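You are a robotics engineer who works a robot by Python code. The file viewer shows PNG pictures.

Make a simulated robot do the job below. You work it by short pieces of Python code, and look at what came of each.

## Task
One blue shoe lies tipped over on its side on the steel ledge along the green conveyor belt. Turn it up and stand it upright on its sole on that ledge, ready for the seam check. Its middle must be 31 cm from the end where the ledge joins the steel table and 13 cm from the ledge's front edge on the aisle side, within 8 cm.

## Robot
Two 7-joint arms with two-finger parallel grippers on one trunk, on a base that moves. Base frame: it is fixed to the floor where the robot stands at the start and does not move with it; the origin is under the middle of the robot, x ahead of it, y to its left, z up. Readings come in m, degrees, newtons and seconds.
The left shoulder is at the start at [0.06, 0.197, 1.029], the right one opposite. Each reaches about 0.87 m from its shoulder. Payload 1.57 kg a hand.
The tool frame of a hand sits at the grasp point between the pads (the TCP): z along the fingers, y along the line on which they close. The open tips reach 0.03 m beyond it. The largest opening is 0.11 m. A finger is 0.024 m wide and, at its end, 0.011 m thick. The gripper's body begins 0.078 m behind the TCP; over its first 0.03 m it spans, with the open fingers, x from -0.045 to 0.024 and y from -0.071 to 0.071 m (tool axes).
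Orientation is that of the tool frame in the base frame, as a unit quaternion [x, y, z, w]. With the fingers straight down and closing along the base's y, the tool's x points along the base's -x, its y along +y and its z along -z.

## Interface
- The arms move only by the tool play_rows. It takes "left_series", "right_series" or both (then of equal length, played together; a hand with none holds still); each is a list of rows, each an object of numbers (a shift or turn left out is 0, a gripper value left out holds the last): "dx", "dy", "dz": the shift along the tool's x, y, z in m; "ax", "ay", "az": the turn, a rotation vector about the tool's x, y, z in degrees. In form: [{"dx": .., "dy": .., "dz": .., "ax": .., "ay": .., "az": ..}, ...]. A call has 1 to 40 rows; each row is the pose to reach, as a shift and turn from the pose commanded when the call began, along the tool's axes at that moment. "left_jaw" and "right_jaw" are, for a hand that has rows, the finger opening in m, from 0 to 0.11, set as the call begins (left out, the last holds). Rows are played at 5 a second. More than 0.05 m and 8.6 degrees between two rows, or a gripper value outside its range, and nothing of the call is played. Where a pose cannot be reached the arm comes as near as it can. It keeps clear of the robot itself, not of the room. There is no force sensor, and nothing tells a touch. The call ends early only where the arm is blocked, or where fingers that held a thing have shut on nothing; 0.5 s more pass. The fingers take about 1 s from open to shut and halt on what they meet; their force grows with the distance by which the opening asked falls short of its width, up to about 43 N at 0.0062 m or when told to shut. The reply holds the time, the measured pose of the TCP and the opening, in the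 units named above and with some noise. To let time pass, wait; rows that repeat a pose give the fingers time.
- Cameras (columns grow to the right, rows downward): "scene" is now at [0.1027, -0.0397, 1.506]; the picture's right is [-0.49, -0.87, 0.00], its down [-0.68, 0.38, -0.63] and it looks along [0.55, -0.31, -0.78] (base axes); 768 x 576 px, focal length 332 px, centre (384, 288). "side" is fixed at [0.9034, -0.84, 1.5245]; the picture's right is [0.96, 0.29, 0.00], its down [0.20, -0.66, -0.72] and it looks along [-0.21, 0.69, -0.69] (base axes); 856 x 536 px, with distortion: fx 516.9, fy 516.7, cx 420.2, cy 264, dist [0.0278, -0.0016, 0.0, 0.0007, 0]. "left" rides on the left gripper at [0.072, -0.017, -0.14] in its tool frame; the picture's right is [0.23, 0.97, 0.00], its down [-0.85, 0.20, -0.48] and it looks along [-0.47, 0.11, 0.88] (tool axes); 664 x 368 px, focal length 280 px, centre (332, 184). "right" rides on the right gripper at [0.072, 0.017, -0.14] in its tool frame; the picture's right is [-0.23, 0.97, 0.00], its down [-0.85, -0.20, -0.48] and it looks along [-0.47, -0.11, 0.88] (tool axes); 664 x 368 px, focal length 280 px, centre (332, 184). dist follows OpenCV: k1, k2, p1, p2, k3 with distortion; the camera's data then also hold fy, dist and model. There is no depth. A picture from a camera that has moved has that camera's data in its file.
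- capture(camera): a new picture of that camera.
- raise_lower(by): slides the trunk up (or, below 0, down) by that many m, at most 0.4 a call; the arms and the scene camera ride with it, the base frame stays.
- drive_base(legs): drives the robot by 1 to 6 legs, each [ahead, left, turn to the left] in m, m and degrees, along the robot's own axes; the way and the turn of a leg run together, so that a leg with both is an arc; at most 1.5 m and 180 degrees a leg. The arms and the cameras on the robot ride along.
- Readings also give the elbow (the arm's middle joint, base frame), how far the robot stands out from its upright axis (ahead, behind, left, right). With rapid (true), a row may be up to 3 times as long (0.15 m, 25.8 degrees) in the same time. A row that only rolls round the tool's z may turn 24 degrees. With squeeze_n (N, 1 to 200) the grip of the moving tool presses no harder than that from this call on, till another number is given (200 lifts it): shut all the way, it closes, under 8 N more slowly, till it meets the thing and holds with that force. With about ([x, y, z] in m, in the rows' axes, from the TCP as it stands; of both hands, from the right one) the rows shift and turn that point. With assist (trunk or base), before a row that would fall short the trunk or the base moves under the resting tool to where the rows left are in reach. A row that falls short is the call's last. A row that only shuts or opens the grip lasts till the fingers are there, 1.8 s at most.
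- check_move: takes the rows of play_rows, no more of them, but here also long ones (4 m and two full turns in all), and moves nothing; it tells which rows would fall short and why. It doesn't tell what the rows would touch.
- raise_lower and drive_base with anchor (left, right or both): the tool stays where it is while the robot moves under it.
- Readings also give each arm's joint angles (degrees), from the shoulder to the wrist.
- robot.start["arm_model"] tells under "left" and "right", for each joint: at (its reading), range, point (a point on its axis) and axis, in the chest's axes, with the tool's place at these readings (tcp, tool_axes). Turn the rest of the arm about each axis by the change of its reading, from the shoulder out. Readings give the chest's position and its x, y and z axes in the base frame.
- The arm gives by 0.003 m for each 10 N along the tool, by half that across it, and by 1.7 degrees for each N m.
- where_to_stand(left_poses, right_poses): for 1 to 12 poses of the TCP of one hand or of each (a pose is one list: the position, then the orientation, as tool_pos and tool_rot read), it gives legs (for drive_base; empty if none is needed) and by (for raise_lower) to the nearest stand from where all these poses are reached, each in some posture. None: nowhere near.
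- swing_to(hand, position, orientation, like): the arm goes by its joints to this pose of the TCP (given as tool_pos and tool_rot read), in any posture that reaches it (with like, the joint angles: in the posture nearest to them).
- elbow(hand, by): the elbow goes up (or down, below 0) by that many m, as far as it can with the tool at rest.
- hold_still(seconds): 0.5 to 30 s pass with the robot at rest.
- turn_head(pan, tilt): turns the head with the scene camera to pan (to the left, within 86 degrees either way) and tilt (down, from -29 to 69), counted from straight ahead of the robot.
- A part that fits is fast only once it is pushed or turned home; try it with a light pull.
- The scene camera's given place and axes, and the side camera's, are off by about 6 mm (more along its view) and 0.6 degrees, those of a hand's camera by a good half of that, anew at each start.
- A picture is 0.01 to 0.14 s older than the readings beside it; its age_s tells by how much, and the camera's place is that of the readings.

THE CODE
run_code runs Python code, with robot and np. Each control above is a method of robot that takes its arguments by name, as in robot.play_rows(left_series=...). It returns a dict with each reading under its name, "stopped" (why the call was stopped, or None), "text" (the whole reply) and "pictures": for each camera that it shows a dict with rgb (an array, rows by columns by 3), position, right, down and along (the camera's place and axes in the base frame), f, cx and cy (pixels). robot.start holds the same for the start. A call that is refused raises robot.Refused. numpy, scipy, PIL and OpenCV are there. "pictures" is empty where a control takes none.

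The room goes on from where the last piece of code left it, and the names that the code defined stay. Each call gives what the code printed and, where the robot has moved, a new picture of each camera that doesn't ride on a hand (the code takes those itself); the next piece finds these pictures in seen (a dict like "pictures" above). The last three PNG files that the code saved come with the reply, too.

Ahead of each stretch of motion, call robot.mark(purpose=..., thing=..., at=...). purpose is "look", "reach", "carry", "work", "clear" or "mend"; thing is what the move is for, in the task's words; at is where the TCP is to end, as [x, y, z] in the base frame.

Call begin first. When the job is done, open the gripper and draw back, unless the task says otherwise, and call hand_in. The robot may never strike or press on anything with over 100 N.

Request:
begin()

```text
The code runs in /workdir/runs/start0.
t: 0.0
left_tool_pos: [0.5631, 0.0787, 1.1288]
left_tool_rot: [-0.001, 1.0, 0.001, -0.001]
left_width: 0.1102
left_joint angles: [-12.4, 42.3, 3.1, 27.8, -2.2, 109.9, 14.0]
left_elbow: [0.2915, 0.1461, 1.2343]
right_tool_pos: [0.379, -0.2453, 1.0996]
right_tool_rot: [0.0, 1.0, 0.0, -0.002]
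right_width: 0.1099
right_joint angles: [6.2, -5.1, -2.1, 101.2, -0.2, 83.9, -8.2]
right_elbow: [0.065, -0.1993, 1.341]
trunk travel left (down, up): [-0.524, 0.466]
robot x, y, heading: [0.0004, 0.001, 0.2]
stands out: [0.608, 0.33, 0.297, 0.316]
chest position: [0.002, -0.0009, 1.029]
chest axes: [[1.0, 0.0, -0.0021], [0.0, 1.0, 0.0006], [0.0021, -0.0006, 1.0]]
head pan, tilt: [-29.2, 51.0]
at 0 s; pictures: scene, side
```

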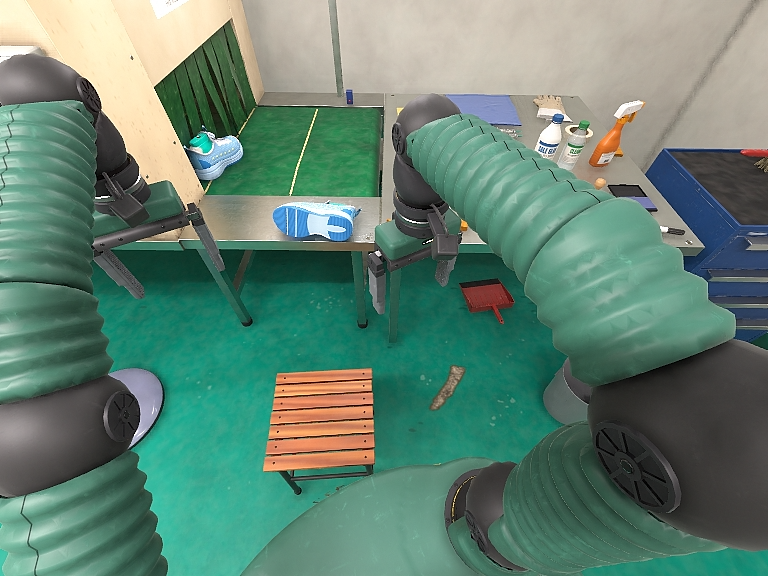

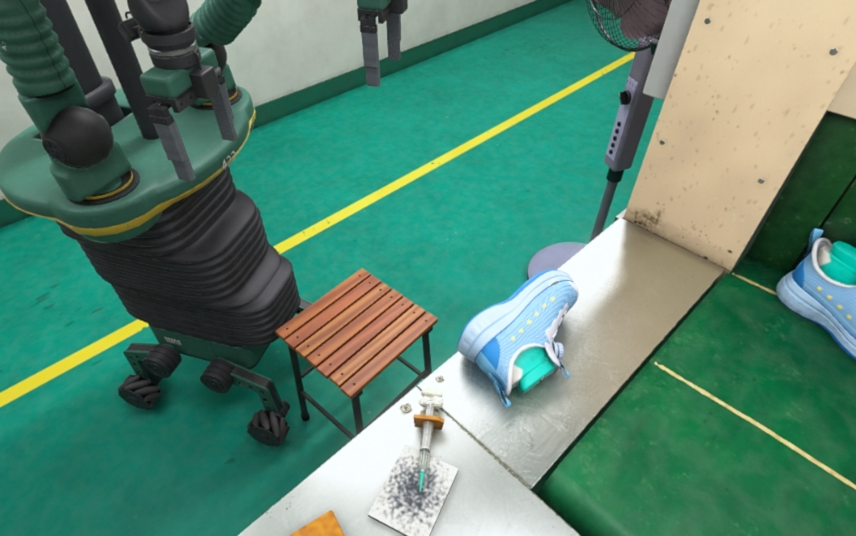

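```python
import numpy as np, cv2
from PIL import Image
S=robot.start
print(S.keys())
for k,p in S['pictures'].items():
    print(k,{a:(b if a!='rgb' else b.shape) for a,b in p.items()})
print(S['arm_model'])
def crop(p,box,s,name):
    im=Image.fromarray(p['rgb']).crop(box)
    im=im.resize((im.width*s,im.height*s),Image.BICUBIC); im.save(name)
crop(S['pictures']['scene'],(170,160,430,290),5,'a.png')
crop(S['pictures']['side'],(400,200,760,520),3,'b.png')
```

```text
dict_keys(['stopped', 'text', 't', 'left_tool_pos', 'left_tool_rot', 'left_width', 'left_joint angles', 'left_elbow', 'right_tool_pos', 'right_tool_rot', 'right_width', 'right_joint angles', 'right_elbow', 'trunk travel left (down, up)', 'robot x, y, heading', 'stands out', 'chest position', 'chest axes', 'head pan, tilt', 'pictures', 'arm_model'])
scene {'position': array([ 0.1027, -0.0397,  1.506 ]), 'right': array([-4.872e-01, -8.733e-01,  5.000e-04]), 'down': array([-0.6802,  0.3792, -0.6273]), 'along': array([ 0.5476, -0.306 , -0.7788]), 'f': 331.5, 'cx': 384.0, 'cy': 288.0, 'age_s': 0.048, 'rgb': (576, 768, 3)}
right {'position': array([ 0.3058, -0.2291,  1.2407]), 'right': array([ 0.2282,  0.9737, -0.0017]), 'down': array([ 0.8558, -0.1998,  0.4771]), 'along': array([ 0.4642, -0.1103, -0.8789]), 'f': 280.2, 'cx': 332.0, 'cy': 184.0, 'age_s': 0.025, 'rgb': (368, 664, 3)}
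left {'position': array([0.4911, 0.0613, 1.2686]), 'right': array([-2.267e-01,  9.740e-01,  6.000e-04]), 'down': array([0.8558, 0.1988, 0.4777]), 'along': array([ 0.4652,  0.1089, -0.8786]), 'f': 280.2, 'cx': 332.0, 'cy': 184.0, 'age_s': 0.052, 'rgb': (368, 664, 3)}
side {'position': array([ 0.9034, -0.84  ,  1.5245]), 'right': array([0.9584, 0.2854, 0.    ]), 'down': array([ 0.1974, -0.6629, -0.7223]), 'along': array([-0.2061,  0.6922, -0.6916]), 'f': 516.9, 'cx': 420.2, 'cy': 264.0, 'fy': 516.7, 'dist': array([ 0.0278, -0.0016,  0.    ,  0.0007,  0.    ]), 'model': 'radial', 'age_s': 0.066, 'rgb': (536, 856, 3)}
{'left': {'at': [-12.44, 42.3, 3.12, 27.79, -2.25, 109.88, 13.97], 'range': [[-129.0, 129.0], [-18.0, 155.0], [-147.0, 147.0], [2.0, 147.0], [-164.0, 164.0], [-115.0, 115.0], [-172.0, 172.0]], 'point': [[0.0581, 0.1977, -0.099], [0.0579, 0.1978, 0.001], [0.119, 0.1843, 0.07], [0.2868, 0.1454, 0.2074], [0.3655, 0.1272, 0.2747], [0.5573, 0.0794, 0.3468], [0.5575, 0.0794, 0.2768]], 'axis': [[-0.0021, 0.0006, 1.0], [0.2154, 0.9765, -0.0001], [-0.6556, 0.1445, -0.7411], [0.2544, 0.9664, -0.0366], [-0.9115, 0.2269, -0.343], [0.2415, 0.9704, 0.0002], [-0.0032, 0.0006, 1.0]], 'slides': [False, False, False, False, False, False, False], 'tcp': [0.5581, 0.0793, 0.1038], 'tool_axes': [[-1.0, 0.0, -0.0032], [0.0, 1.0, -0.0006], [0.0032, -0.0006, -1.0]]}, 'right': {'at': [6.15, -5.11, -2.13, 101.15, -0.22, 83.9, -8.25], 'range': [[-129.0, 129.0], [-18.0, 155.0], [-147.0, 147.0], [2.0, 147.0], [-164.0, 164.0], [-115.0, 115.0], [-172.0, 172.0]], 'point': [[0.0581, -0.1967, -0.0988], [0.0579, -0.1966, 0.0012], [0.0494, -0.1957, 0.094], [0.0647, -0.1985, 0.3138], [0.1657, -0.2133, 0.3388], [0.3728, -0.2433, 0.3171], [0.3731, -0.2434, 0.2471]], 'axis': [[0.0021, -0.0006, -1.0],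 [0.1072, 0.9942, -0.0003], [-0.0907, 0.0101, 0.9958], [0.1438, 0.9896, 0.003], [0.9844, -0.1427, -0.1031], [0.1434, 0.9897, -0.0007], [0.0031, -0.0012, -1.0]], 'slides': [False, False, False, False, False, False, False], 'tcp': [0.3736, -0.2436, 0.0741], 'tool_axes': [[-1.0, 0.0, -0.0031], [0.0, 1.0, -0.0012], [0.0031, -0.0012, -1.0]]}}
at 0 s; pictures: a.png, b.png
```

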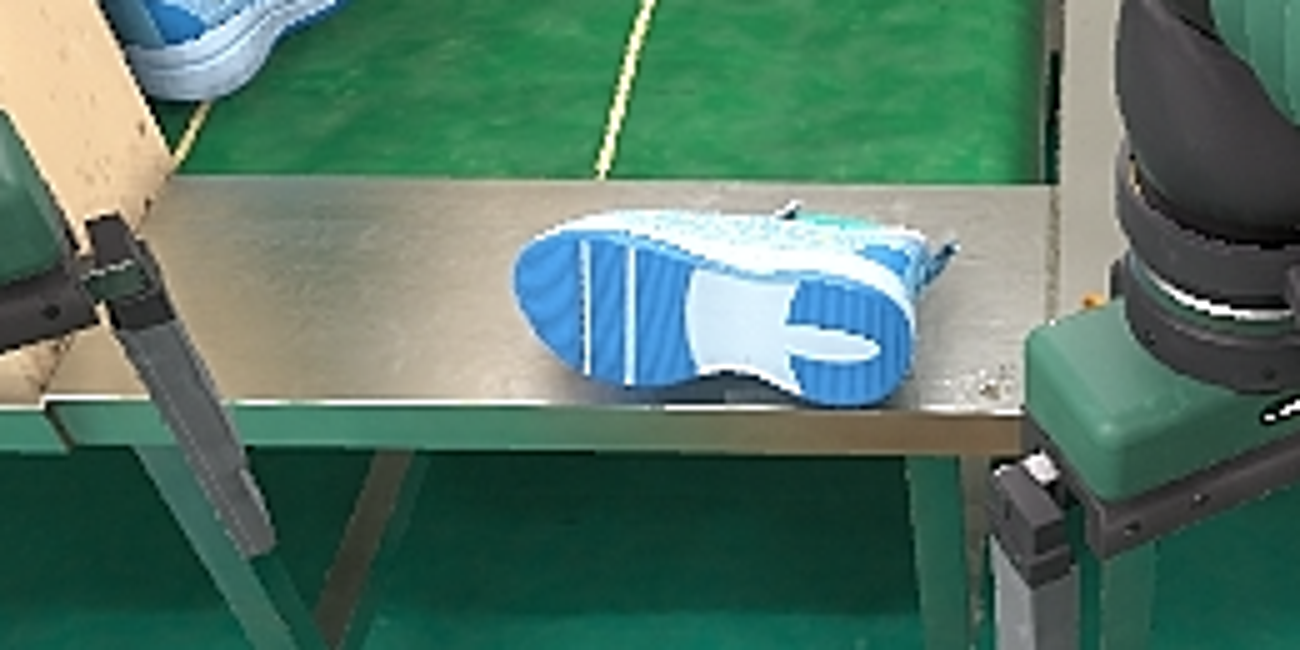

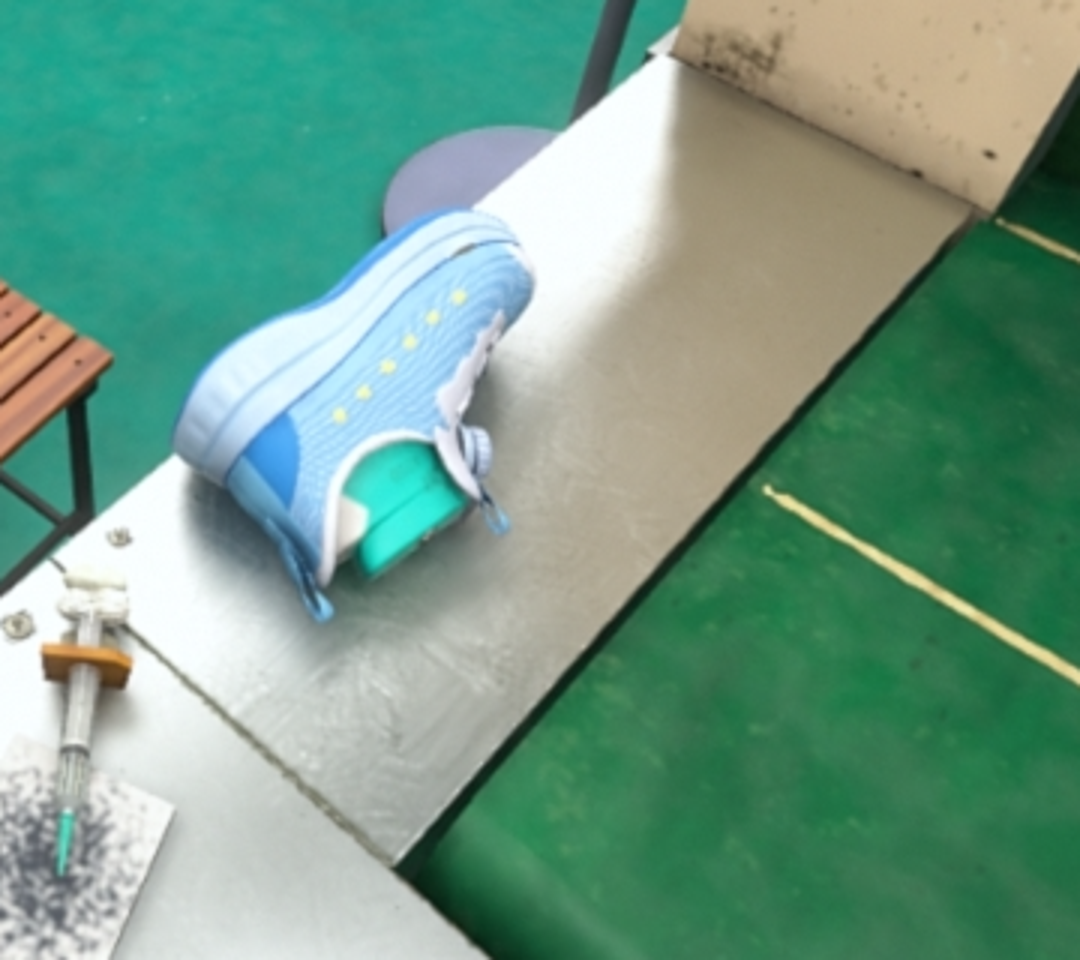

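```python
P=S['pictures']
def ray(p,u,v):
    if 'dist' in p:
        K=np.array([[p['f'],0,p['cx']],[0,p['fy'],p['cy']],[0,0,1]])
        x,y=cv2.undistortPoints(np.array([[[u,v]]],float),K,np.array(p['dist']))[0,0]
    else:
        x,y=(u-p['cx'])/p['f'],(v-p['cy'])/p['f']
    d=x*np.array(p['right'])+y*np.array(p['down'])+np.array(p['along'])
    return np.array(p['position']),d/np.linalg.norm(d)
def tri(*obs):
    A=np.zeros((3,3));b=np.zeros(3);rs=[]
    for p,u,v in obs:
        o,d=ray(p,u,v);M=np.eye(3)-np.outer(d,d);A+=M;b+=M@o;rs.append((o,M))
    X=np.linalg.solve(A,b)
    return X,[np.linalg.norm(M@(X-o)) for o,M in rs]
def onz(p,u,v,z):
    o,d=ray(p,u,v);return o+d*(z-o[2])/d[2]
def proj(p,X):
    X=np.atleast_2d(X)-p['position']
    x=X@p['right'];y=X@p['down'];z=X@p['along'];x=x/z;y=y/z
    if 'dist' in p:
        k1,k2,p1,p2,k3=p['dist'];r=x*x+y*y;s=1+k1*r+k2*r*r
        x,y=x*s+2*p1*x*y+p2*(r+2*x*x),y*s+p1*(r+2*y*y)+2*p2*x*y
    return np.c_[p['f']*x+p['cx'],p.get('fy',p['f'])*y+p['cy']]
np.set_printoptions(precision=4,suppress=True)
sc=lambda x,y:(P['scene'],170+x/5-.5,160+y/5-.5)
sd=lambda x,y:(P['side'],400+x/3-.5,200+y/3-.5)
for n,a,b in [('back corner table',(1058,186),(393,866)),('back corner wall',(172,177),(975,212)),('front wall',(48,402),(668,55)),('screw',(990,386),(120,538)),('heel tab',(955,245),(322,615)),('tongue tab',(795,205),(502,528))]:
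    print(n,*tri(sc(*a),sd(*b)))
Image.fromarray(P['left']['rgb']).resize((1328,736)).save('a.png')
Image.fromarray(P['right']['rgb']).resize((1328,736)).save('b.png')
```

```text
back corner table [ 0.9612 -0.5058  0.8037] [np.float64(0.001678342674355609), np.float64(0.0016783426743554458)]
back corner wall [1.267  0.0322 0.8065] [np.float64(9.361391777942947e-05), np.float64(9.361391777947397e-05)]
front wall [1.0723 0.1444 0.805 ] [np.float64(0.0028945414801585965), np.float64(0.002894541480158548)]
screw [ 0.7972 -0.3702  0.8057] [np.float64(0.0010301279431125276), np.float64(0.0010301279431125967)]
heel tab [ 0.9086 -0.401   0.8275] [np.float64(0.0010641648943319972), np.float64(0.0010641648943320048)]
tongue tab [ 0.9908 -0.325   0.8325] [np.float64(7.9989384084914e-05), np.float64(7.998938408497759e-05)]
at 0 s; pictures: a.png, b.png
```

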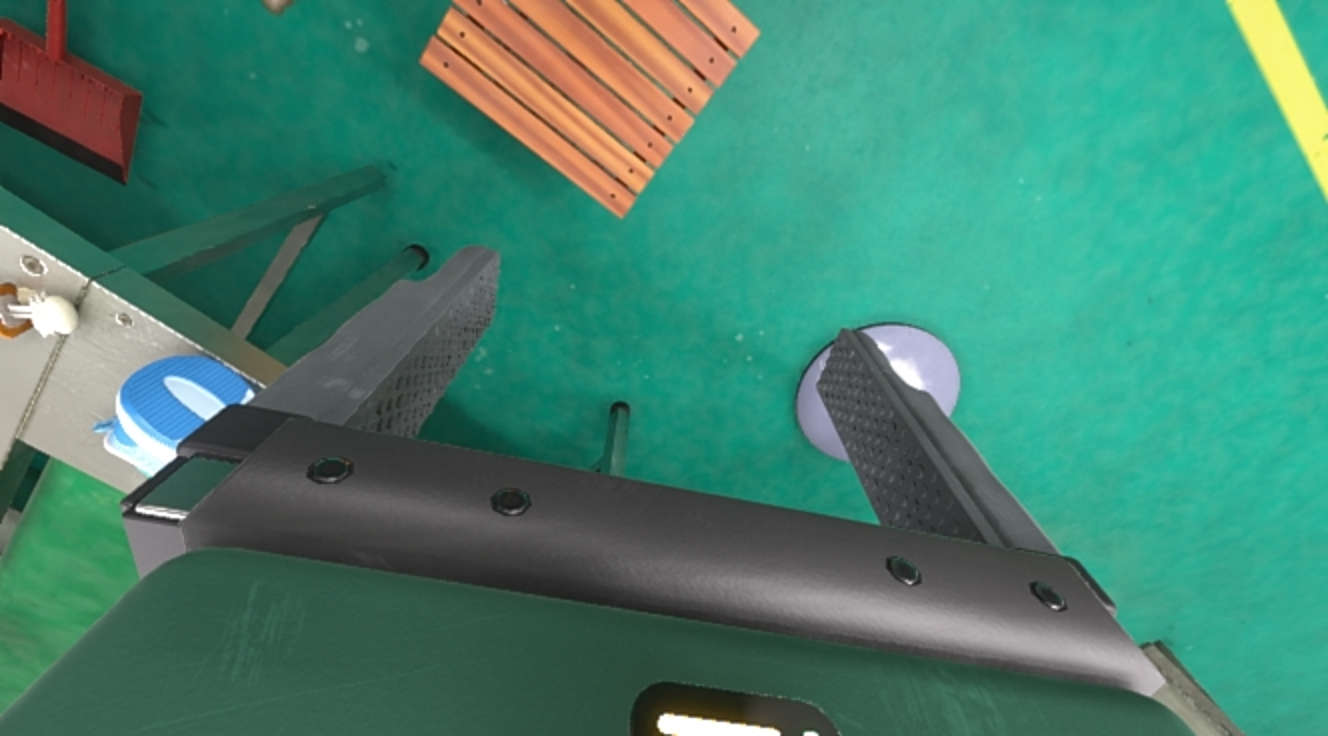

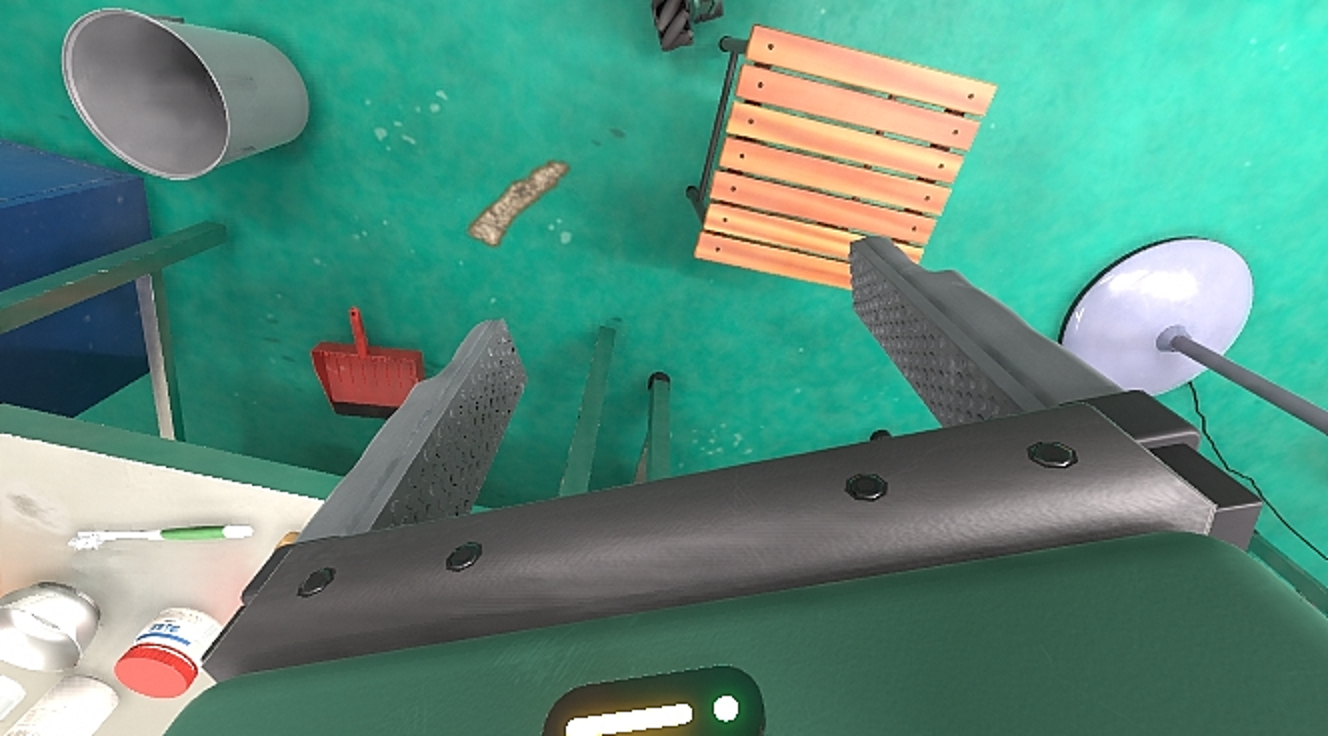

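```python
ZL=0.805
pts={'sd front join':onz(*sd(50,558),ZL),'sd back join':onz(*sd(393,866),ZL),'sd front wall':onz(*sd(668,55),ZL),'sd back wall':onz(*sd(975,212),ZL),
'sc front l':onz(*sc(60,402),ZL),'sc front r':onz(*sc(1015,414),ZL),'sc back l':onz(*sc(172,177),ZL),'sc back r':onz(*sc(1058,186),ZL),'sc join':onz(*sc(1052,310),ZL)}
for k,v in pts.items():print(k,v)
for a,b in [('sd front join','sd front wall'),('sd back join','sd back wall'),('sc front r','sc front l'),('sc back r','sc back l')]:
    d=pts[b]-pts[a];print(np.degrees(np.arctan2(d[1],d[0])),np.linalg.norm(d))
print(tri(sd(50,558),(P['left'],90/2,279/2)))
print('screw',tri(sd(120,538),sc(990,386),(P['left'],124/2-.25,319/2-.25)))
# stool
for n,a,b in [('far-left',(276,373),(362,268)),('far-right',(372,369),(437,319)),('near-right',(375,463),(353,397)),('near-left',(263,471),(275,330))]:
    print(n,tri((P['scene'],*a),(P['side'],*b)))
for n,a,b in [('far-left',(276,373),(437,319)),('far-right',(372,369),(353,397)),('near-right',(375,463),(275,330)),('near-left',(263,471),(362,268))]:
    print(n,tri((P['scene'],*a),(P['side'],*b)))
print('fan base',onz(P['right'],1172/2,338/2,0.05), onz(P['right'],1060/2,338/2,0.0))
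print('wheels',onz(P['side'],268,430,0.05),onz(P['side'],140,392,0.05))
print('bucket',onz(P['right'],270/2,90/2,0.0))
print('legs',onz(P['scene'],247,324,0),onz(P['scene'],363,326,0),onz(P['scene'],391,341,0))
```

```text
sd front join [ 0.7637 -0.3936  0.805 ]
sd back join [ 0.9622 -0.505   0.805 ]
sd front wall [1.0741 0.1487 0.805 ]
sd back wall [1.2678 0.0342 0.805 ]
sc front l [1.0643 0.136  0.805 ]
sc front r [ 0.7692 -0.3718  0.805 ]
sc back l [1.2693 0.0323 0.805 ]
sc back r [ 0.9577 -0.5056  0.805 ]
sc join [ 0.8435 -0.4383  0.805 ]
60.205279580225415 0.6248406383467241
60.457049355446415 0.6197449010729407
59.83454862673485 0.5872952738656488
59.92315127966433 0.6216564813420045
(array([ 0.7644, -0.3901,  0.8008]), [np.float64(0.0017924046412651367), np.float64(0.00179240464126525)])
screw (array([ 0.7979, -0.369 ,  0.8039]), [np.float64(0.0017686273325087975), np.float64(0.0017934011074323684), np.float64(0.0020546514931676705)])
far-left (array([ 0.5399, -0.0017,  0.6769]), [np.float64(0.03926621939502655), np.float64(0.03926621939502666)])
far-right (array([ 0.6163, -0.1604,  0.585 ]), [np.float64(0.12808979194097223), np.float64(0.1280897919409722)])
near-right (array([ 0.4062, -0.1035,  0.1147]), [np.float64(0.06362054443309494), np.float64(0.06362054443309484)])
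near-left (array([0.3413, 0.0278, 0.4717]), [np.float64(0.15207332252412603), np.float64(0.15207332252412598)])
far-left (array([0.6922, 0.0415, 0.4569]), [np.float64(0.004931776111544267), np.float64(0.004931776111544297)])
far-right (array([ 0.5581, -0.2452,  0.4457]), [np.float64(0.0019062282450465924), np.float64(0.0019062282450464042)])
near-right (array([ 0.2919, -0.1189,  0.4562]), [np.float64(0.002227163531742534), np.float64(0.0022271635317425036)])
near-left (array([0.4266, 0.1652, 0.4575]), [np.float64(0.0028264408730341965), np.float64(0.0028264408730342403)])
fan base [1.1275 0.8    0.05  ] [1.0999 0.5771 0.    ]
wheels [ 0.2258 -0.2062  0.05  ] [-0.2383 -0.202   0.05  ]
bucket [ 0.1713 -1.0037  0.    ]
legs [1.3028 0.1311 0.    ] [ 0.9887 -0.4065  0.    ] [ 0.8369 -0.4917  0.    ]
at 0 s; pictures: none, as the robot has not moved
```

```python
O=np.array([0.763,-0.391,ZL]);th=np.radians(60.1)
U=np.array([np.cos(th),np.sin(th),0]);V=np.array([np.sin(th),-np.cos(th),0]);Z=np.array([0,0,1.])
L=lambda X:np.array([(X-O)@U,(X-O)@V,(X-O)@Z])
W=lambda u,v,h:O+u*U+v*V+h*Z
def avg(cam,n=4):
    ps=[robot.capture(camera=cam)['pictures'][cam] for i in range(n)]
    p=dict(ps[-1]);p['rgb']=np.mean([q['rgb'].astype(float) for q in ps],0).round().astype(np.uint8);return p
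side0=avg('side');scene0=avg('scene')
def cropg(p,box,s,name,step=10):
    im=Image.fromarray(p['rgb']).crop(box)
    im=np.array(im.resize((im.width*s,im.height*s),Image.LANCZOS))
    for x in range((box[0]//step+1)*step,box[2],step):
        X=int((x-box[0]+.5)*s);cv2.line(im,(X,0),(X,8),(255,0,0),1);cv2.putText(im,str(x),(X-12,20),0,.38,(255,0,0),1)
    for y in range((box[1]//step+1)*step,box[3],step):
        Y=int((y-box[1]+.5)*s);cv2.line(im,(0,Y),(8,Y),(255,0,0),1);cv2.putText(im,str(y),(10,Y+4),0,.38,(255,0,0),1)
    if name: Image.fromarray(im).save(name)
    return im
cropg(side0,(445,255,595,420),7,'a.png');cropg(side0,(760,215,856,370),7,'b.png');cropg(scene0,(175,120,375,250),7,'c.png');
print(side0['position'],scene0['position'])
```

```text
[ 0.9034 -0.84    1.5245] [ 0.1027 -0.0397  1.506 ]
at 0 s; pictures: a.png, b.png, c.png
```

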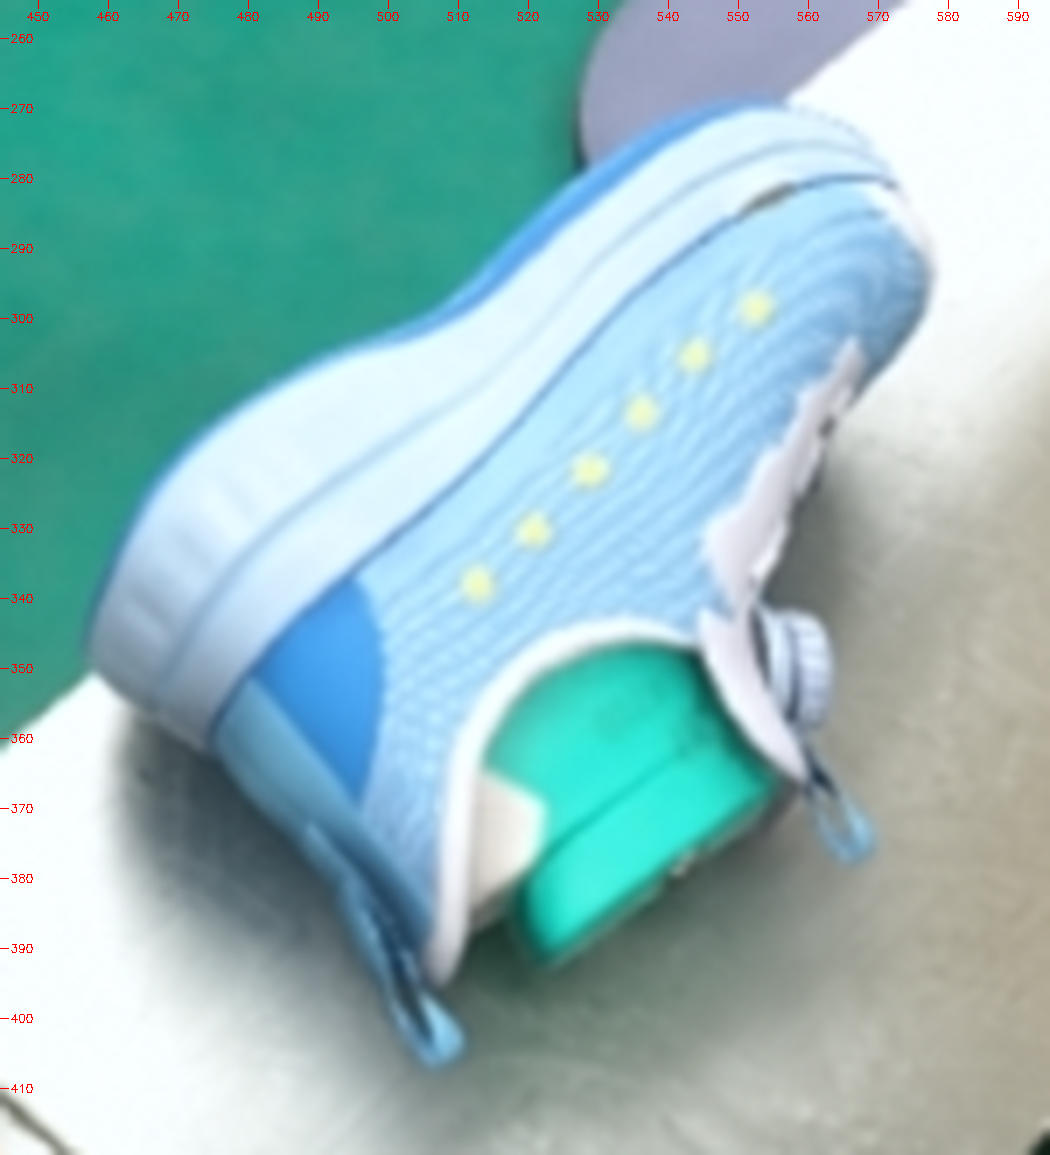

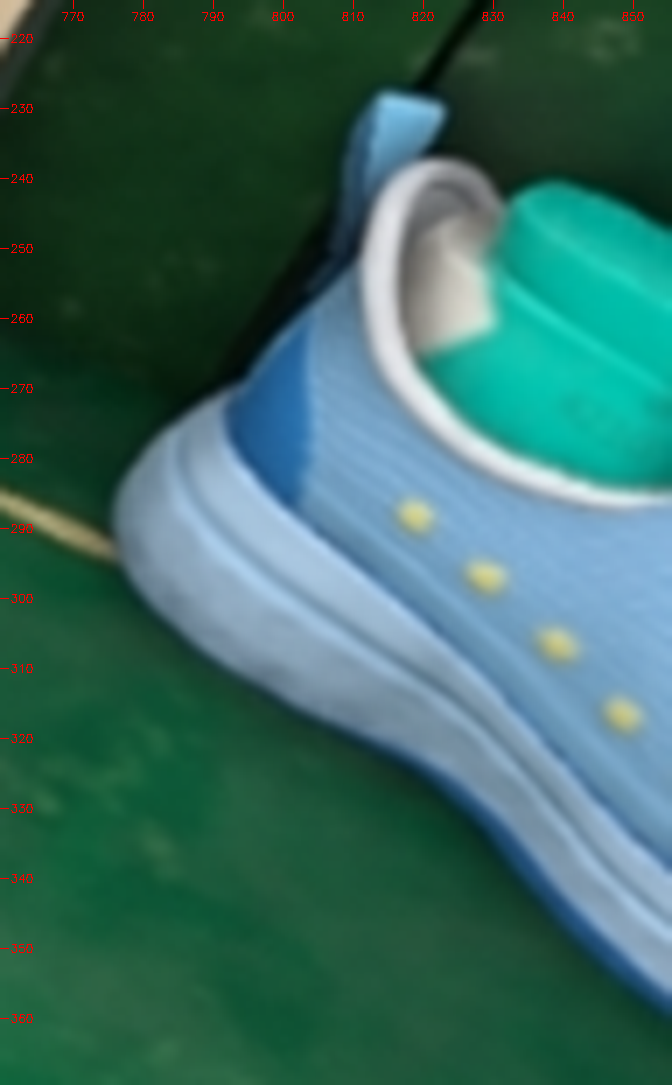

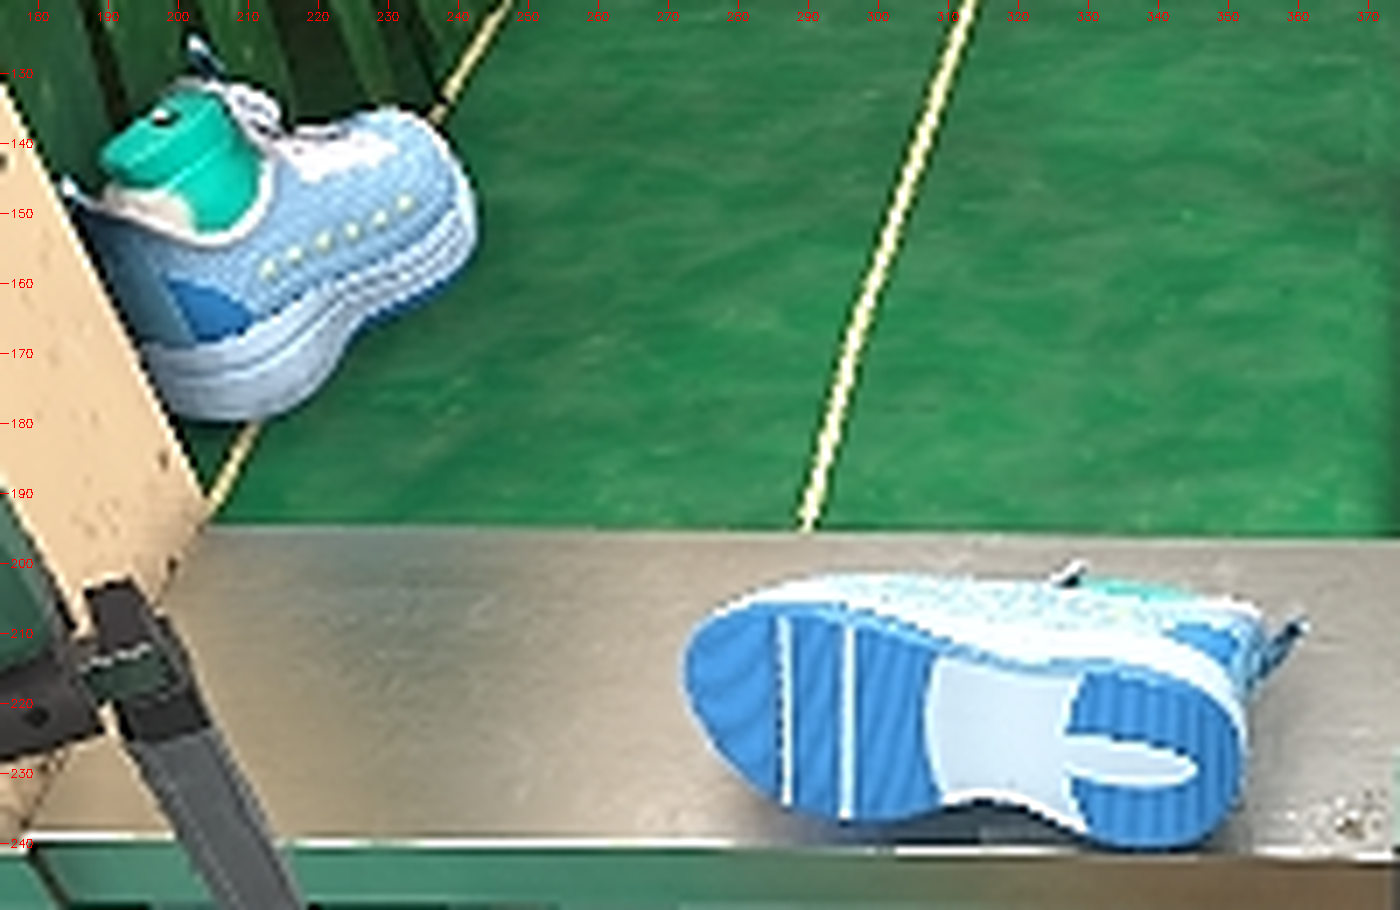

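```python
A=lambda x,y:(side0,445+x/7-.5,255+y/7-.5)
B=lambda x,y:(side0,760+x/7-.5,215+y/7-.5)
C=lambda x,y:(scene0,175+x/7-.5,120+y/7-.5)
for n,a,b in [('tab',(412,100),(70,183)),('d1',(415,516),(268,268)),('d2',(486,577),(296,256)),('d3',(557,645),(324,243)),('d4',(622,714),(352,231)),('collar low',(630,500),(222,241)),('neck rear top',(545,190),(104,157)),('heel top',(425,162),(82,205))]:
    X,e=tri(B(*a),C(*b));print(n,L(X),e[0])
print('belt',L(tri((side0,655.5,363),C(807,527))[0]))
for n,a,b in [('heel tab',(440,1055),(1298,625)),('tongue tab',(855,850),(1075,570)),('heel patch',(355,577),(1165,628))]:
    X,e=tri(A(*a),C(*b));print(n,L(X),e[0])
for n,a in [('toe',(683,665)),('heel end',(1243,775)),('heel low',(1150,850)),('ball low',(850,822)),('ball top',(800,603)),('heel top',(1130,667))]:
    print(n,[L(onz(*C(*a),ZL+h)) for h in (0.005,.045,.085,.1)])
print('slot end',L(tri(C(1197,768),(P['left'],165/2,381/2))[0]))
# orthographic views from side cam at heights
def ortho(p,h,ur=(-0.02,.42),vr=(-0.06,.26),s=2500):
    us=np.arange(ur[1],ur[0],-1/s);vs=np.arange(vr[1],vr[0],-1/s)
    uu,vv=np.meshgrid(us,vs);X=O+uu[...,None]*U+vv[...,None]*V+h*Z
    q=proj(p,X.reshape(-1,3)).reshape(*uu.shape,2).astype(np.float32)
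    im=cv2.remap(p['rgb'],q[...,0],q[...,1],cv2.INTER_CUBIC)
    for u in np.arange(0,ur[1],.05):
        x=int((ur[1]-u)*s);cv2.line(im,(x,0),(x,im.shape[0]),(255,0,0),1);cv2.putText(im,'%.2f'%u,(x+2,12),0,.45,(255,0,0),1)
    for v in np.arange(0,vr[1],.05):
        y=int((vr[1]-v)*s);cv2.line(im,(0,y),(im.shape[1],y),(255,0,0),1);cv2.putText(im,'%.2f'%v,(2,y-2),0,.45,(255,0,0),1)
    return im
Image.fromarray(ortho(side0,.03)).save('a.png')
```

```text
tab [0.6583 0.3129 0.1353] 0.0010289618038447532
d1 [0.6099 0.3649 0.0619] 0.0005142784386732837
d2 [0.6033 0.3835 0.0586] 0.0011578971875710173
d3 [0.596  0.4025 0.0552] 0.0010646292263909278
d4 [0.5877 0.4202 0.0519] 0.0007899370245267841
collar low [0.6485 0.3977 0.0611] 0.0038588254403200063
neck rear top [0.6561 0.3461 0.1297] 0.0003380170941211083
heel top [0.6637 0.3225 0.1185] 0.0005099630326565108
belt [ 0.3226  0.2428 -0.0065]
heel tab [0.0654 0.1319 0.0204] 0.0004468896897784654
tongue tab [0.1719 0.1644 0.0256] 0.0004807632563715263
heel patch [0.115  0.0586 0.075 ] 0.00043590164504767786
toe [array([0.3535, 0.1178, 0.005 ]), array([0.3318, 0.068 , 0.045 ]), array([0.31  , 0.0183, 0.085 ]), array([ 0.3019, -0.0004,  0.1   ])]
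heel end [array([0.0854, 0.0444, 0.005 ]), array([ 0.0791, -0.0012,  0.045 ]), array([ 0.0727, -0.0467,  0.085 ]), array([ 0.0704, -0.0637,  0.1   ])]
heel low [array([ 0.1223, -0.0049,  0.005 ]), array([ 0.1138, -0.0475,  0.045 ]), array([ 0.1054, -0.0902,  0.085 ]), array([ 0.1022, -0.1062,  0.1   ])]
ball low [array([0.2559, 0.0112, 0.005 ]), array([ 0.2397, -0.0324,  0.045 ]), array([ 0.2236, -0.076 ,  0.085 ]), array([ 0.2176, -0.0924,  0.1   ])]
ball top [array([0.3077, 0.165 , 0.005 ]), array([0.2886, 0.1126, 0.045 ]), array([0.2695, 0.0601, 0.085 ]), array([0.2623, 0.0405, 0.1   ])]
heel top [array([0.1439, 0.1191, 0.005 ]), array([0.1342, 0.0693, 0.045 ]), array([0.1245, 0.0195, 0.085 ]), array([0.1209, 0.0008, 0.1   ])]
slot end [0.1017 0.0216 0.0305]
at 0 s; pictures: a.png
```

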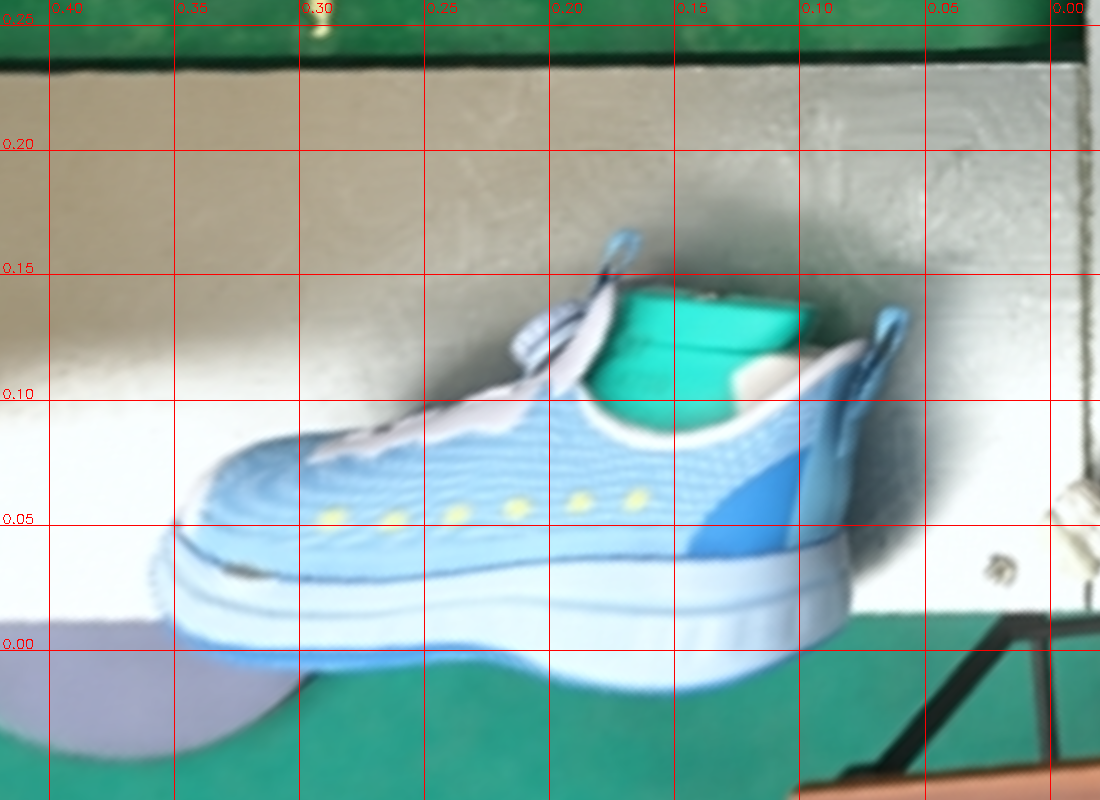

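```python
from scipy.spatial.transform import Rotation as Rot, Slerp
from scipy.optimize import least_squares
cropg(side0,(0,60,460,470),2,'a.png',20)
print('FR wheel',tri((side0,268,428),(P['right'],672/2,22/2)))
print('bucket rim',[L(onz(P['right'],x/2,y/2,z)) for z in(0.25,.3) for x,y in [(228,140),(200,55),(65,60),(175,180),(110,10)]])
print('bucket base',L(onz(P['right'],308/2,100/2,0)),L(onz(scene0,544,400,0)))
print('stool feet',L(onz(P['right'],726/2,43/2,0)),L(onz(P['right'],692/2,190/2,0)),L(onz(side0,305,419,0)),L(onz(scene0,298,492,0)))
print('dustpan',L(onz(scene0,501,322,0.02)),L(onz(scene0,467,311,0.02)),L(onz(scene0,515,303,0.02)))
print('patch',tri((scene0,433,409),(P['right'],565/2,165/2)),tri((scene0,458,367),(P['right'],483/2,238/2)))
print('bottles',[L(onz(scene0,x,y,ZL)) for x,y in[(543,160),(567,167),(598,166)]])
print('table leg',L(tri((scene0,391,341),(P['right'],608/2,328/2))[0]))
AM=S['arm_model']
def fk(q,side='left'):
    m=AM[side];R=np.eye(3);t=np.zeros(3);pts=[]
    for i in range(7):
        a=np.array(m['axis'][i]);a=a/np.linalg.norm(a);p=np.array(m['point'][i])
        pts.append(R@p+t)
        Ri=Rot.from_rotvec(a*np.radians(q[i]-m['at'][i])).as_matrix()
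        t=R@(p-Ri@p)+t;R=R@Ri
    return R@np.array(m['tcp'])+t,R@np.array(m['tool_axes']).T,np.array(pts)
def ik(p,Rt,q0,base,side='left',w=0.002):
    Rb=Rot.from_euler('z',base[2],degrees=True).as_matrix();c=np.array([base[0],base[1],base[3]])
    pl=Rb.T@(p-c);Rl=Rb.T@Rt;rg=np.array(AM[side]['range'])
    def f(q):
        a,R,_=fk(q,side);return np.r_[(a-pl)*10,Rot.from_matrix(R@Rl.T).as_rotvec()*3,w*np.radians(q-q0)*10]
    r=least_squares(f,np.clip(q0,rg[:,0]+.1,rg[:,1]-.1),bounds=(rg[:,0],rg[:,1]))
    return r.x,np.linalg.norm(r.fun[:6]),Rb@fk(r.x,side)[2][3]+c
def shoeR(yaw,roll):
    # columns: toe, left, up ; roll = lean of the top toward the belt
    X=np.cos(np.radians(yaw))*U+np.sin(np.radians(yaw))*V
    R0=np.c_[X,np.cross(Z,X),Z]
    return Rot.from_rotvec(X*np.radians(roll)).as_matrix()@R0
def toolR(Rs,sg):
    z=-Rs[:,1];x=sg*Rs[:,0];return np.c_[x,np.cross(z,x),z]
print(shoeR(9,108))
for bu,bv,hd in [(-.32,-.36,-30),(-.32,-.32,-30),(-.32,-.40,-30)]:
  b=W(bu,bv,0);base=(b[0],b[1],hd,1.029)
  for sg in(1,-1):
    q=np.array(S['left_joint angles']);print(bu,bv,sg)
    Rb=Rot.from_euler('z',hd,degrees=True)
    p0=Rb.apply(S['left_tool_pos'])+[b[0],b[1],0];R0=(Rb*Rot.from_quat(S['left_tool_rot'])).as_matrix()
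    Rg=toolR(shoeR(9,108),sg);pg=W(.235,.065,.06)
    keys=[(p0,R0),(pg-.12*Rg[:,2],Rg),(pg,Rg),(W(.29,.09,.12),toolR(shoeR(5,70),sg)),(W(.345,.13,.06),toolR(shoeR(0,23),sg)),(W(.345,.0,.10),toolR(shoeR(0,23),sg))]
    for (pa,Ra),(pb,Rb_) in zip(keys,keys[1:]):
        sl=Slerp([0,1],Rot.from_matrix([Ra,Rb_]))
        for s in np.linspace(0,1,7)[1:]:
            q,e,el=ik(pa+(pb-pa)*s,sl(s).as_matrix(),q,base)
        print('  ',q.round(0),round(e,3),L(el))
```

```text
FR wheel (array([ 0.2404, -0.2074,  0.0778]), [np.float64(0.007058494176928154), np.float64(0.007058494176928129)])
bucket rim [array([-0.7463, -0.1639, -0.555 ]), array([-0.7794, -0.2818, -0.555 ]), array([-0.9809, -0.2142, -0.555 ]), array([-0.8372, -0.0702, -0.555 ]), array([-0.9031, -0.306 , -0.555 ]), array([-0.713 , -0.1797, -0.505 ]), array([-0.7445, -0.2916, -0.505 ]), array([-0.9358, -0.2275, -0.505 ]), array([-0.7994, -0.0908, -0.505 ]), array([-0.8619, -0.3146, -0.505 ])]
bucket base [-0.7538 -0.2105 -0.805 ] [-0.752  -0.1843 -0.805 ]
stool feet [ 0.0142 -0.5441 -0.805 ] [ 0.0366 -0.2655 -0.805 ] [ 0.0064 -0.5394 -0.805 ] [ 0.3125 -0.5605 -0.805 ]
dustpan [-0.635   0.2255 -0.785 ] [-0.4645  0.2944 -0.785 ] [-0.7389  0.3521 -0.785 ]
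patch (array([ 0.4351, -0.4708,  0.037 ]), [np.float64(0.0017232449714537504), np.float64(0.0017232449714536446)]) (array([ 0.5379, -0.6859,  0.046 ]), [np.float64(0.00037856056256921664), np.float64(0.0003785605625690345)])
bottles [array([-0.6362,  0.4734,  0.    ]), array([-0.7141,  0.4243,  0.    ]), array([-0.8362,  0.433 ,  0.    ])]
table leg [-0.0543  0.0729 -0.7373]
[[ 0.628   0.2405  0.7402]
 [ 0.7782 -0.1941 -0.5972]
 [-0.      0.9511 -0.309 ]]
-0.32 -0.36 1
   [  38.   56.    9.   34.  -20.  103. -134.] 0.0 [ 0.0446 -0.0808  0.3701]
   [  43.   52.    9.   64.  -20.   79. -129.] 0.0 [ 0.0539 -0.1028  0.3896]
   [  68.   41.   23.   75.    2.   55. -148.] 0.0 [ 0.0846 -0.2021  0.4371]
   [ 105.   84.   71.   81.   -8.   24. -172.] 0.0 [ 0.1865 -0.3466  0.2436]
   [ 126.   80.   75.   94.  -10.   33. -172.] 0.0 [ 0.1478 -0.4529  0.269 ]
-0.32 -0.36 -1
   [ 30.  57. -19.  34.   2. 102.  39.] 0.0 [ 0.025  -0.0663  0.3685]
   [ 28.  53. -19.  64.   2.  77.  39.] 0.0 [ 0.0138 -0.0708  0.3859]
   [49. 40. -7. 75. 26. 58. 18.] 0.0 [ 0.0508 -0.1583  0.4422]
   [ 83.  60.  26.  81.  73.  43. -41.] 0.0 [ 0.1594 -0.2498  0.3502]
   [ 97.  49.  23.  94.  68.  54. -43.] 0.0 [ 0.134  -0.3194  0.403 ]
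-0.32 -0.32 1
   [  42.   45.    8.   55.  -19.   94. -133.] 0.0 [ 0.0367 -0.0772  0.4209]
   [  45.   45.    7.   76.  -20.   73. -130.] 0.0 [ 0.0495 -0.0859  0.418 ]
   [  72.   37.   22.   82.    5.   53. -153.] 0.0 [ 0.0754 -0.1837  0.4543]
   [ 111.   85.   72.   86.  -11.   26. -172.] 0.0 [ 0.1792 -0.3423  0.2424]
   [ 129.   81.   76.   92.  -12.   39. -172.] 0.114 [ 0.1388 -0.4284  0.267 ]
-0.32 -0.32 -1
   [ 27.  46. -22.  55.   1.  92.  36.] 0.0 [ 0.0027 -0.0494  0.4174]
   [ 28.  47. -22.  76.   1.  71.  36.] 0.0 [ 0.005  -0.0466  0.4127]
   [ 51.  35. -10.  82.  28.  57.  12.] 0.0 [ 0.043  -0.1352  0.4582]
   [ 83.  57.  19.  86.  77.  49. -46.] 0.0 [ 0.1527 -0.2167  0.3667]
   [ 96.  47.  14.  95.  71.  62. -46.] 0.0 [ 0.128  -0.2784  0.4115]
-0.32 -0.4 1
   [  34.   67.    7.   13.  -19.  111. -135.] 0.17 [ 0.0418 -0.0911  0.3142]
   [  39.   60.    7.   48.  -18.   86. -130.] 0.0 [ 0.0531 -0.1149  0.3495]
   [  62.   46.   21.   66.    1.   58. -144.] 0.0 [ 0.0889 -0.2138  0.4167]
   [  97.   84.   70.   75.   -6.   24. -172.] 0.0 [ 0.1897 -0.3486  0.2433]
   [ 119.   79.   74.   92.   -8.   30. -172.] 0.0 [ 0.1618 -0.4628  0.2736]
-0.32 -0.4 -1
   [ 31.  67. -16.  13.   1. 111.  42.] 0.169 [ 0.0417 -0.0911  0.3143]
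   [ 29.  61. -16.  48.   1.  85.  42.] 0.0 [ 0.0264 -0.0955  0.3473]
   [48. 45. -4. 66. 23. 60. 25.] 0.0 [ 0.0599 -0.1806  0.4214]
   [ 82.  65.  34.  75.  64.  36. -35.] 0.0 [ 0.1667 -0.2816  0.3278]
   [ 99.  53.  33.  92.  63.  46. -39.] 0.0 [ 0.1442 -0.3644  0.3869]
at 0 s; pictures: a.png
```

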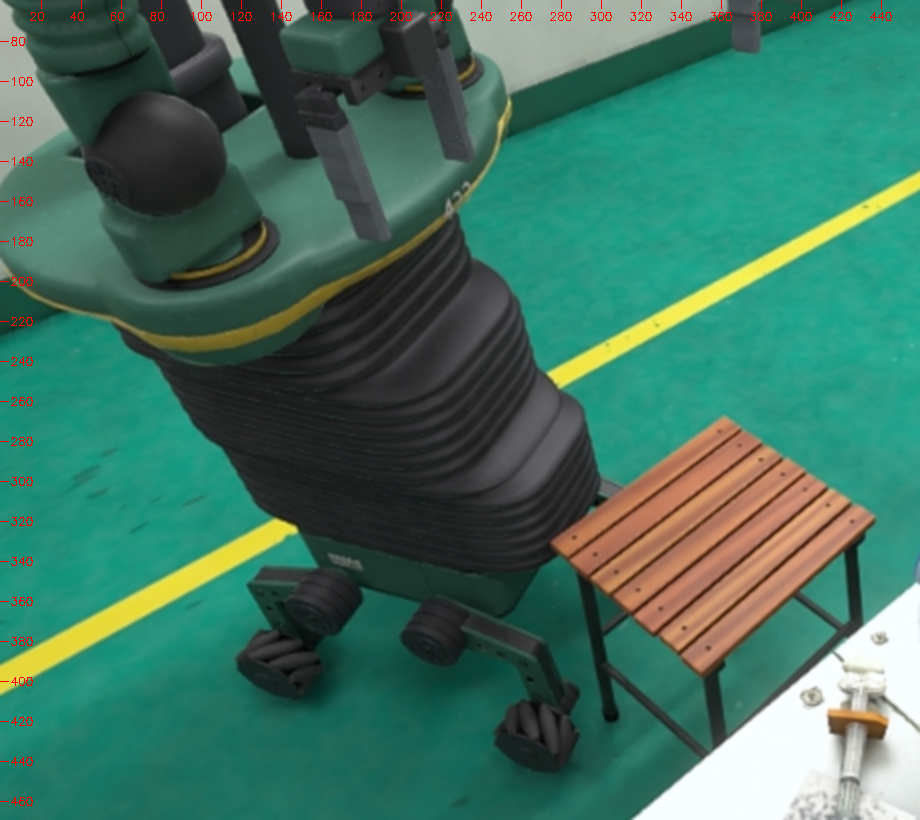

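```python
im1=cropg(scene0,(410,345,490,425),7,None);im2=cropg(P['right'],(220,60,300,140),7,None);Image.fromarray(np.hstack([im1,im2])).save('a.png')
stool=np.array([[0.6922,0.0415],[0.5581,-0.2452],[0.2919,-0.1189],[0.4266,0.1652]],np.float32)
foot=[(x,y) for x in(-.31,-.16,0,.16,.31) for y in(-.245,-.165,.165,.245)]+[(.22,y) for y in np.linspace(-.12,.12,7)]
def clear(x,y,h):
    c,s=np.cos(h),np.sin(h)
    return min(-cv2.pointPolygonTest(stool,(float(x+c*a-s*b),float(y+s*a+c*b)),True) for a,b in foot)
def sim(leg,arc=True):
    a,l,t=leg;t=np.radians(t);out=[]
    for s in np.linspace(0,1,11):
        h=t*s
        if arc:
            k=np.sinc(h/2/np.pi);c,sn=np.cos(h/2),np.sin(h/2);x,y=k*s*(c*a-sn*l),k*s*(sn*a+c*l)
        else:x,y=a*s,l*s
        out.append(clear(x,y,h))
    return L(np.array([x,y,0]))[:2],np.round(out,3)
for v in(-.86,-.82,-.78):
    d=W(-.335,v,0)[:2];t=np.radians(-30);c,s=np.cos(-t/2),np.sin(-t/2)
    leg=[(c*d[0]-s*d[1])/np.sinc(t/2/np.pi),(s*d[0]+c*d[1])/np.sinc(t/2/np.pi),-30]
    print(np.round(leg,3),sim(leg),sim(leg,False),sep='\n  ')
```

```text
[ -0.08   -0.286 -30.   ]
  (array([-0.335, -0.86 ]), array([0.034, 0.082, 0.07 , 0.056, 0.043, 0.034, 0.026, 0.027, 0.02 ,
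       0.048, 0.092]))
  (array([-0.3292, -0.783 ]), array([ 0.034,  0.081,  0.067,  0.049,  0.031,  0.014, -0.002, -0.011,
       -0.001,  0.045,  0.091]))
[ -0.041  -0.296 -30.   ]
  (array([-0.335, -0.82 ]), array([ 0.034,  0.081,  0.062,  0.044,  0.027,  0.013,  0.002, -0.001,
        0.002,  0.048,  0.094]))
  (array([-0.3187, -0.744 ]), array([ 0.034,  0.081,  0.059,  0.037,  0.015, -0.006, -0.015, -0.039,
       -0.006,  0.038,  0.084]))
[ -0.002  -0.307 -30.   ]
  (array([-0.335, -0.78 ]), array([ 0.034,  0.077,  0.054,  0.031,  0.011, -0.007, -0.012, -0.029,
        0.003,  0.05 ,  0.097]))
  (array([-0.3083, -0.7049]), array([ 0.034,  0.077,  0.051,  0.025, -0.001, -0.026, -0.039, -0.056,
       -0.012,  0.032,  0.065]))
at 0 s; pictures: a.png
```

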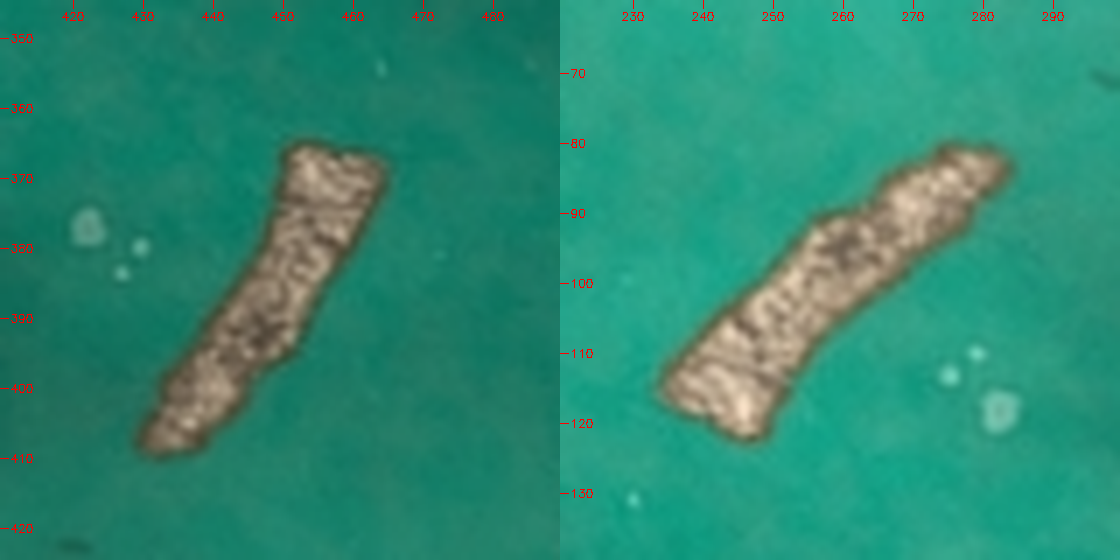

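```python
leg=[-0.13,-0.275,-30]
print(sim(leg),sim(leg,False),proj(side0,W(-.6,-1.25,-ZL)),proj(side0,W(-.6,-.6,-ZL)))
robot.mark(purpose="reach",thing="blue shoe lying on its side on the ledge",at=W(.235,.065,.07).tolist())
r=robot.drive_base(legs=[leg]);print(r['text'])
b=r['robot x, y, heading'];print(L(np.array([b[0],b[1],0])))
```

```text
(array([-0.3372, -0.9106]), array([0.034, 0.083, 0.08 , 0.071, 0.064, 0.059, 0.057, 0.063, 0.061,
       0.076, 0.109])) (array([-0.3446, -0.832 ]), array([0.034, 0.083, 0.077, 0.064, 0.051, 0.039, 0.028, 0.024, 0.013,
       0.055, 0.103])) [[ 29.9141 394.2716]] [[101.8551 547.4159]]
t: 2.7
left_tool_pos: [0.3285, -0.4515, 1.1287]
left_tool_rot: [0.261, 0.965, 0.001, -0.001]
left_width: 0.1102
left_joint angles: [-12.5, 42.4, 3.1, 27.5, -2.3, 110.1, 14.0]
left_elbow: [0.1255, -0.2561, 1.2339]
right_tool_pos: [0.006, -0.6378, 1.0986]
right_tool_rot: [0.261, 0.965, 0.001, -0.001]
right_width: 0.1099
right_joint angles: [6.2, -5.0, -2.2, 101.1, -0.2, 83.9, -8.3]
right_elbow: [-0.2393, -0.44, 1.3441]
trunk travel left (down, up): [-0.524, 0.466]
robot x, y, heading: [-0.2, -0.2368, -30.5]
stands out: [0.608, 0.32, 0.308, 0.316]
chest position: [-0.1955, -0.2361, 1.0286]
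chest axes: [[0.8636, -0.5042, -0.0022], [0.5042, 0.8636, 0.0006], [0.0016, -0.0017, 1.0]]
head pan, tilt: [-29.2, 51.0]
[-0.3464 -0.9117 -0.805 ]
at 3 s; pictures: scene, side
```

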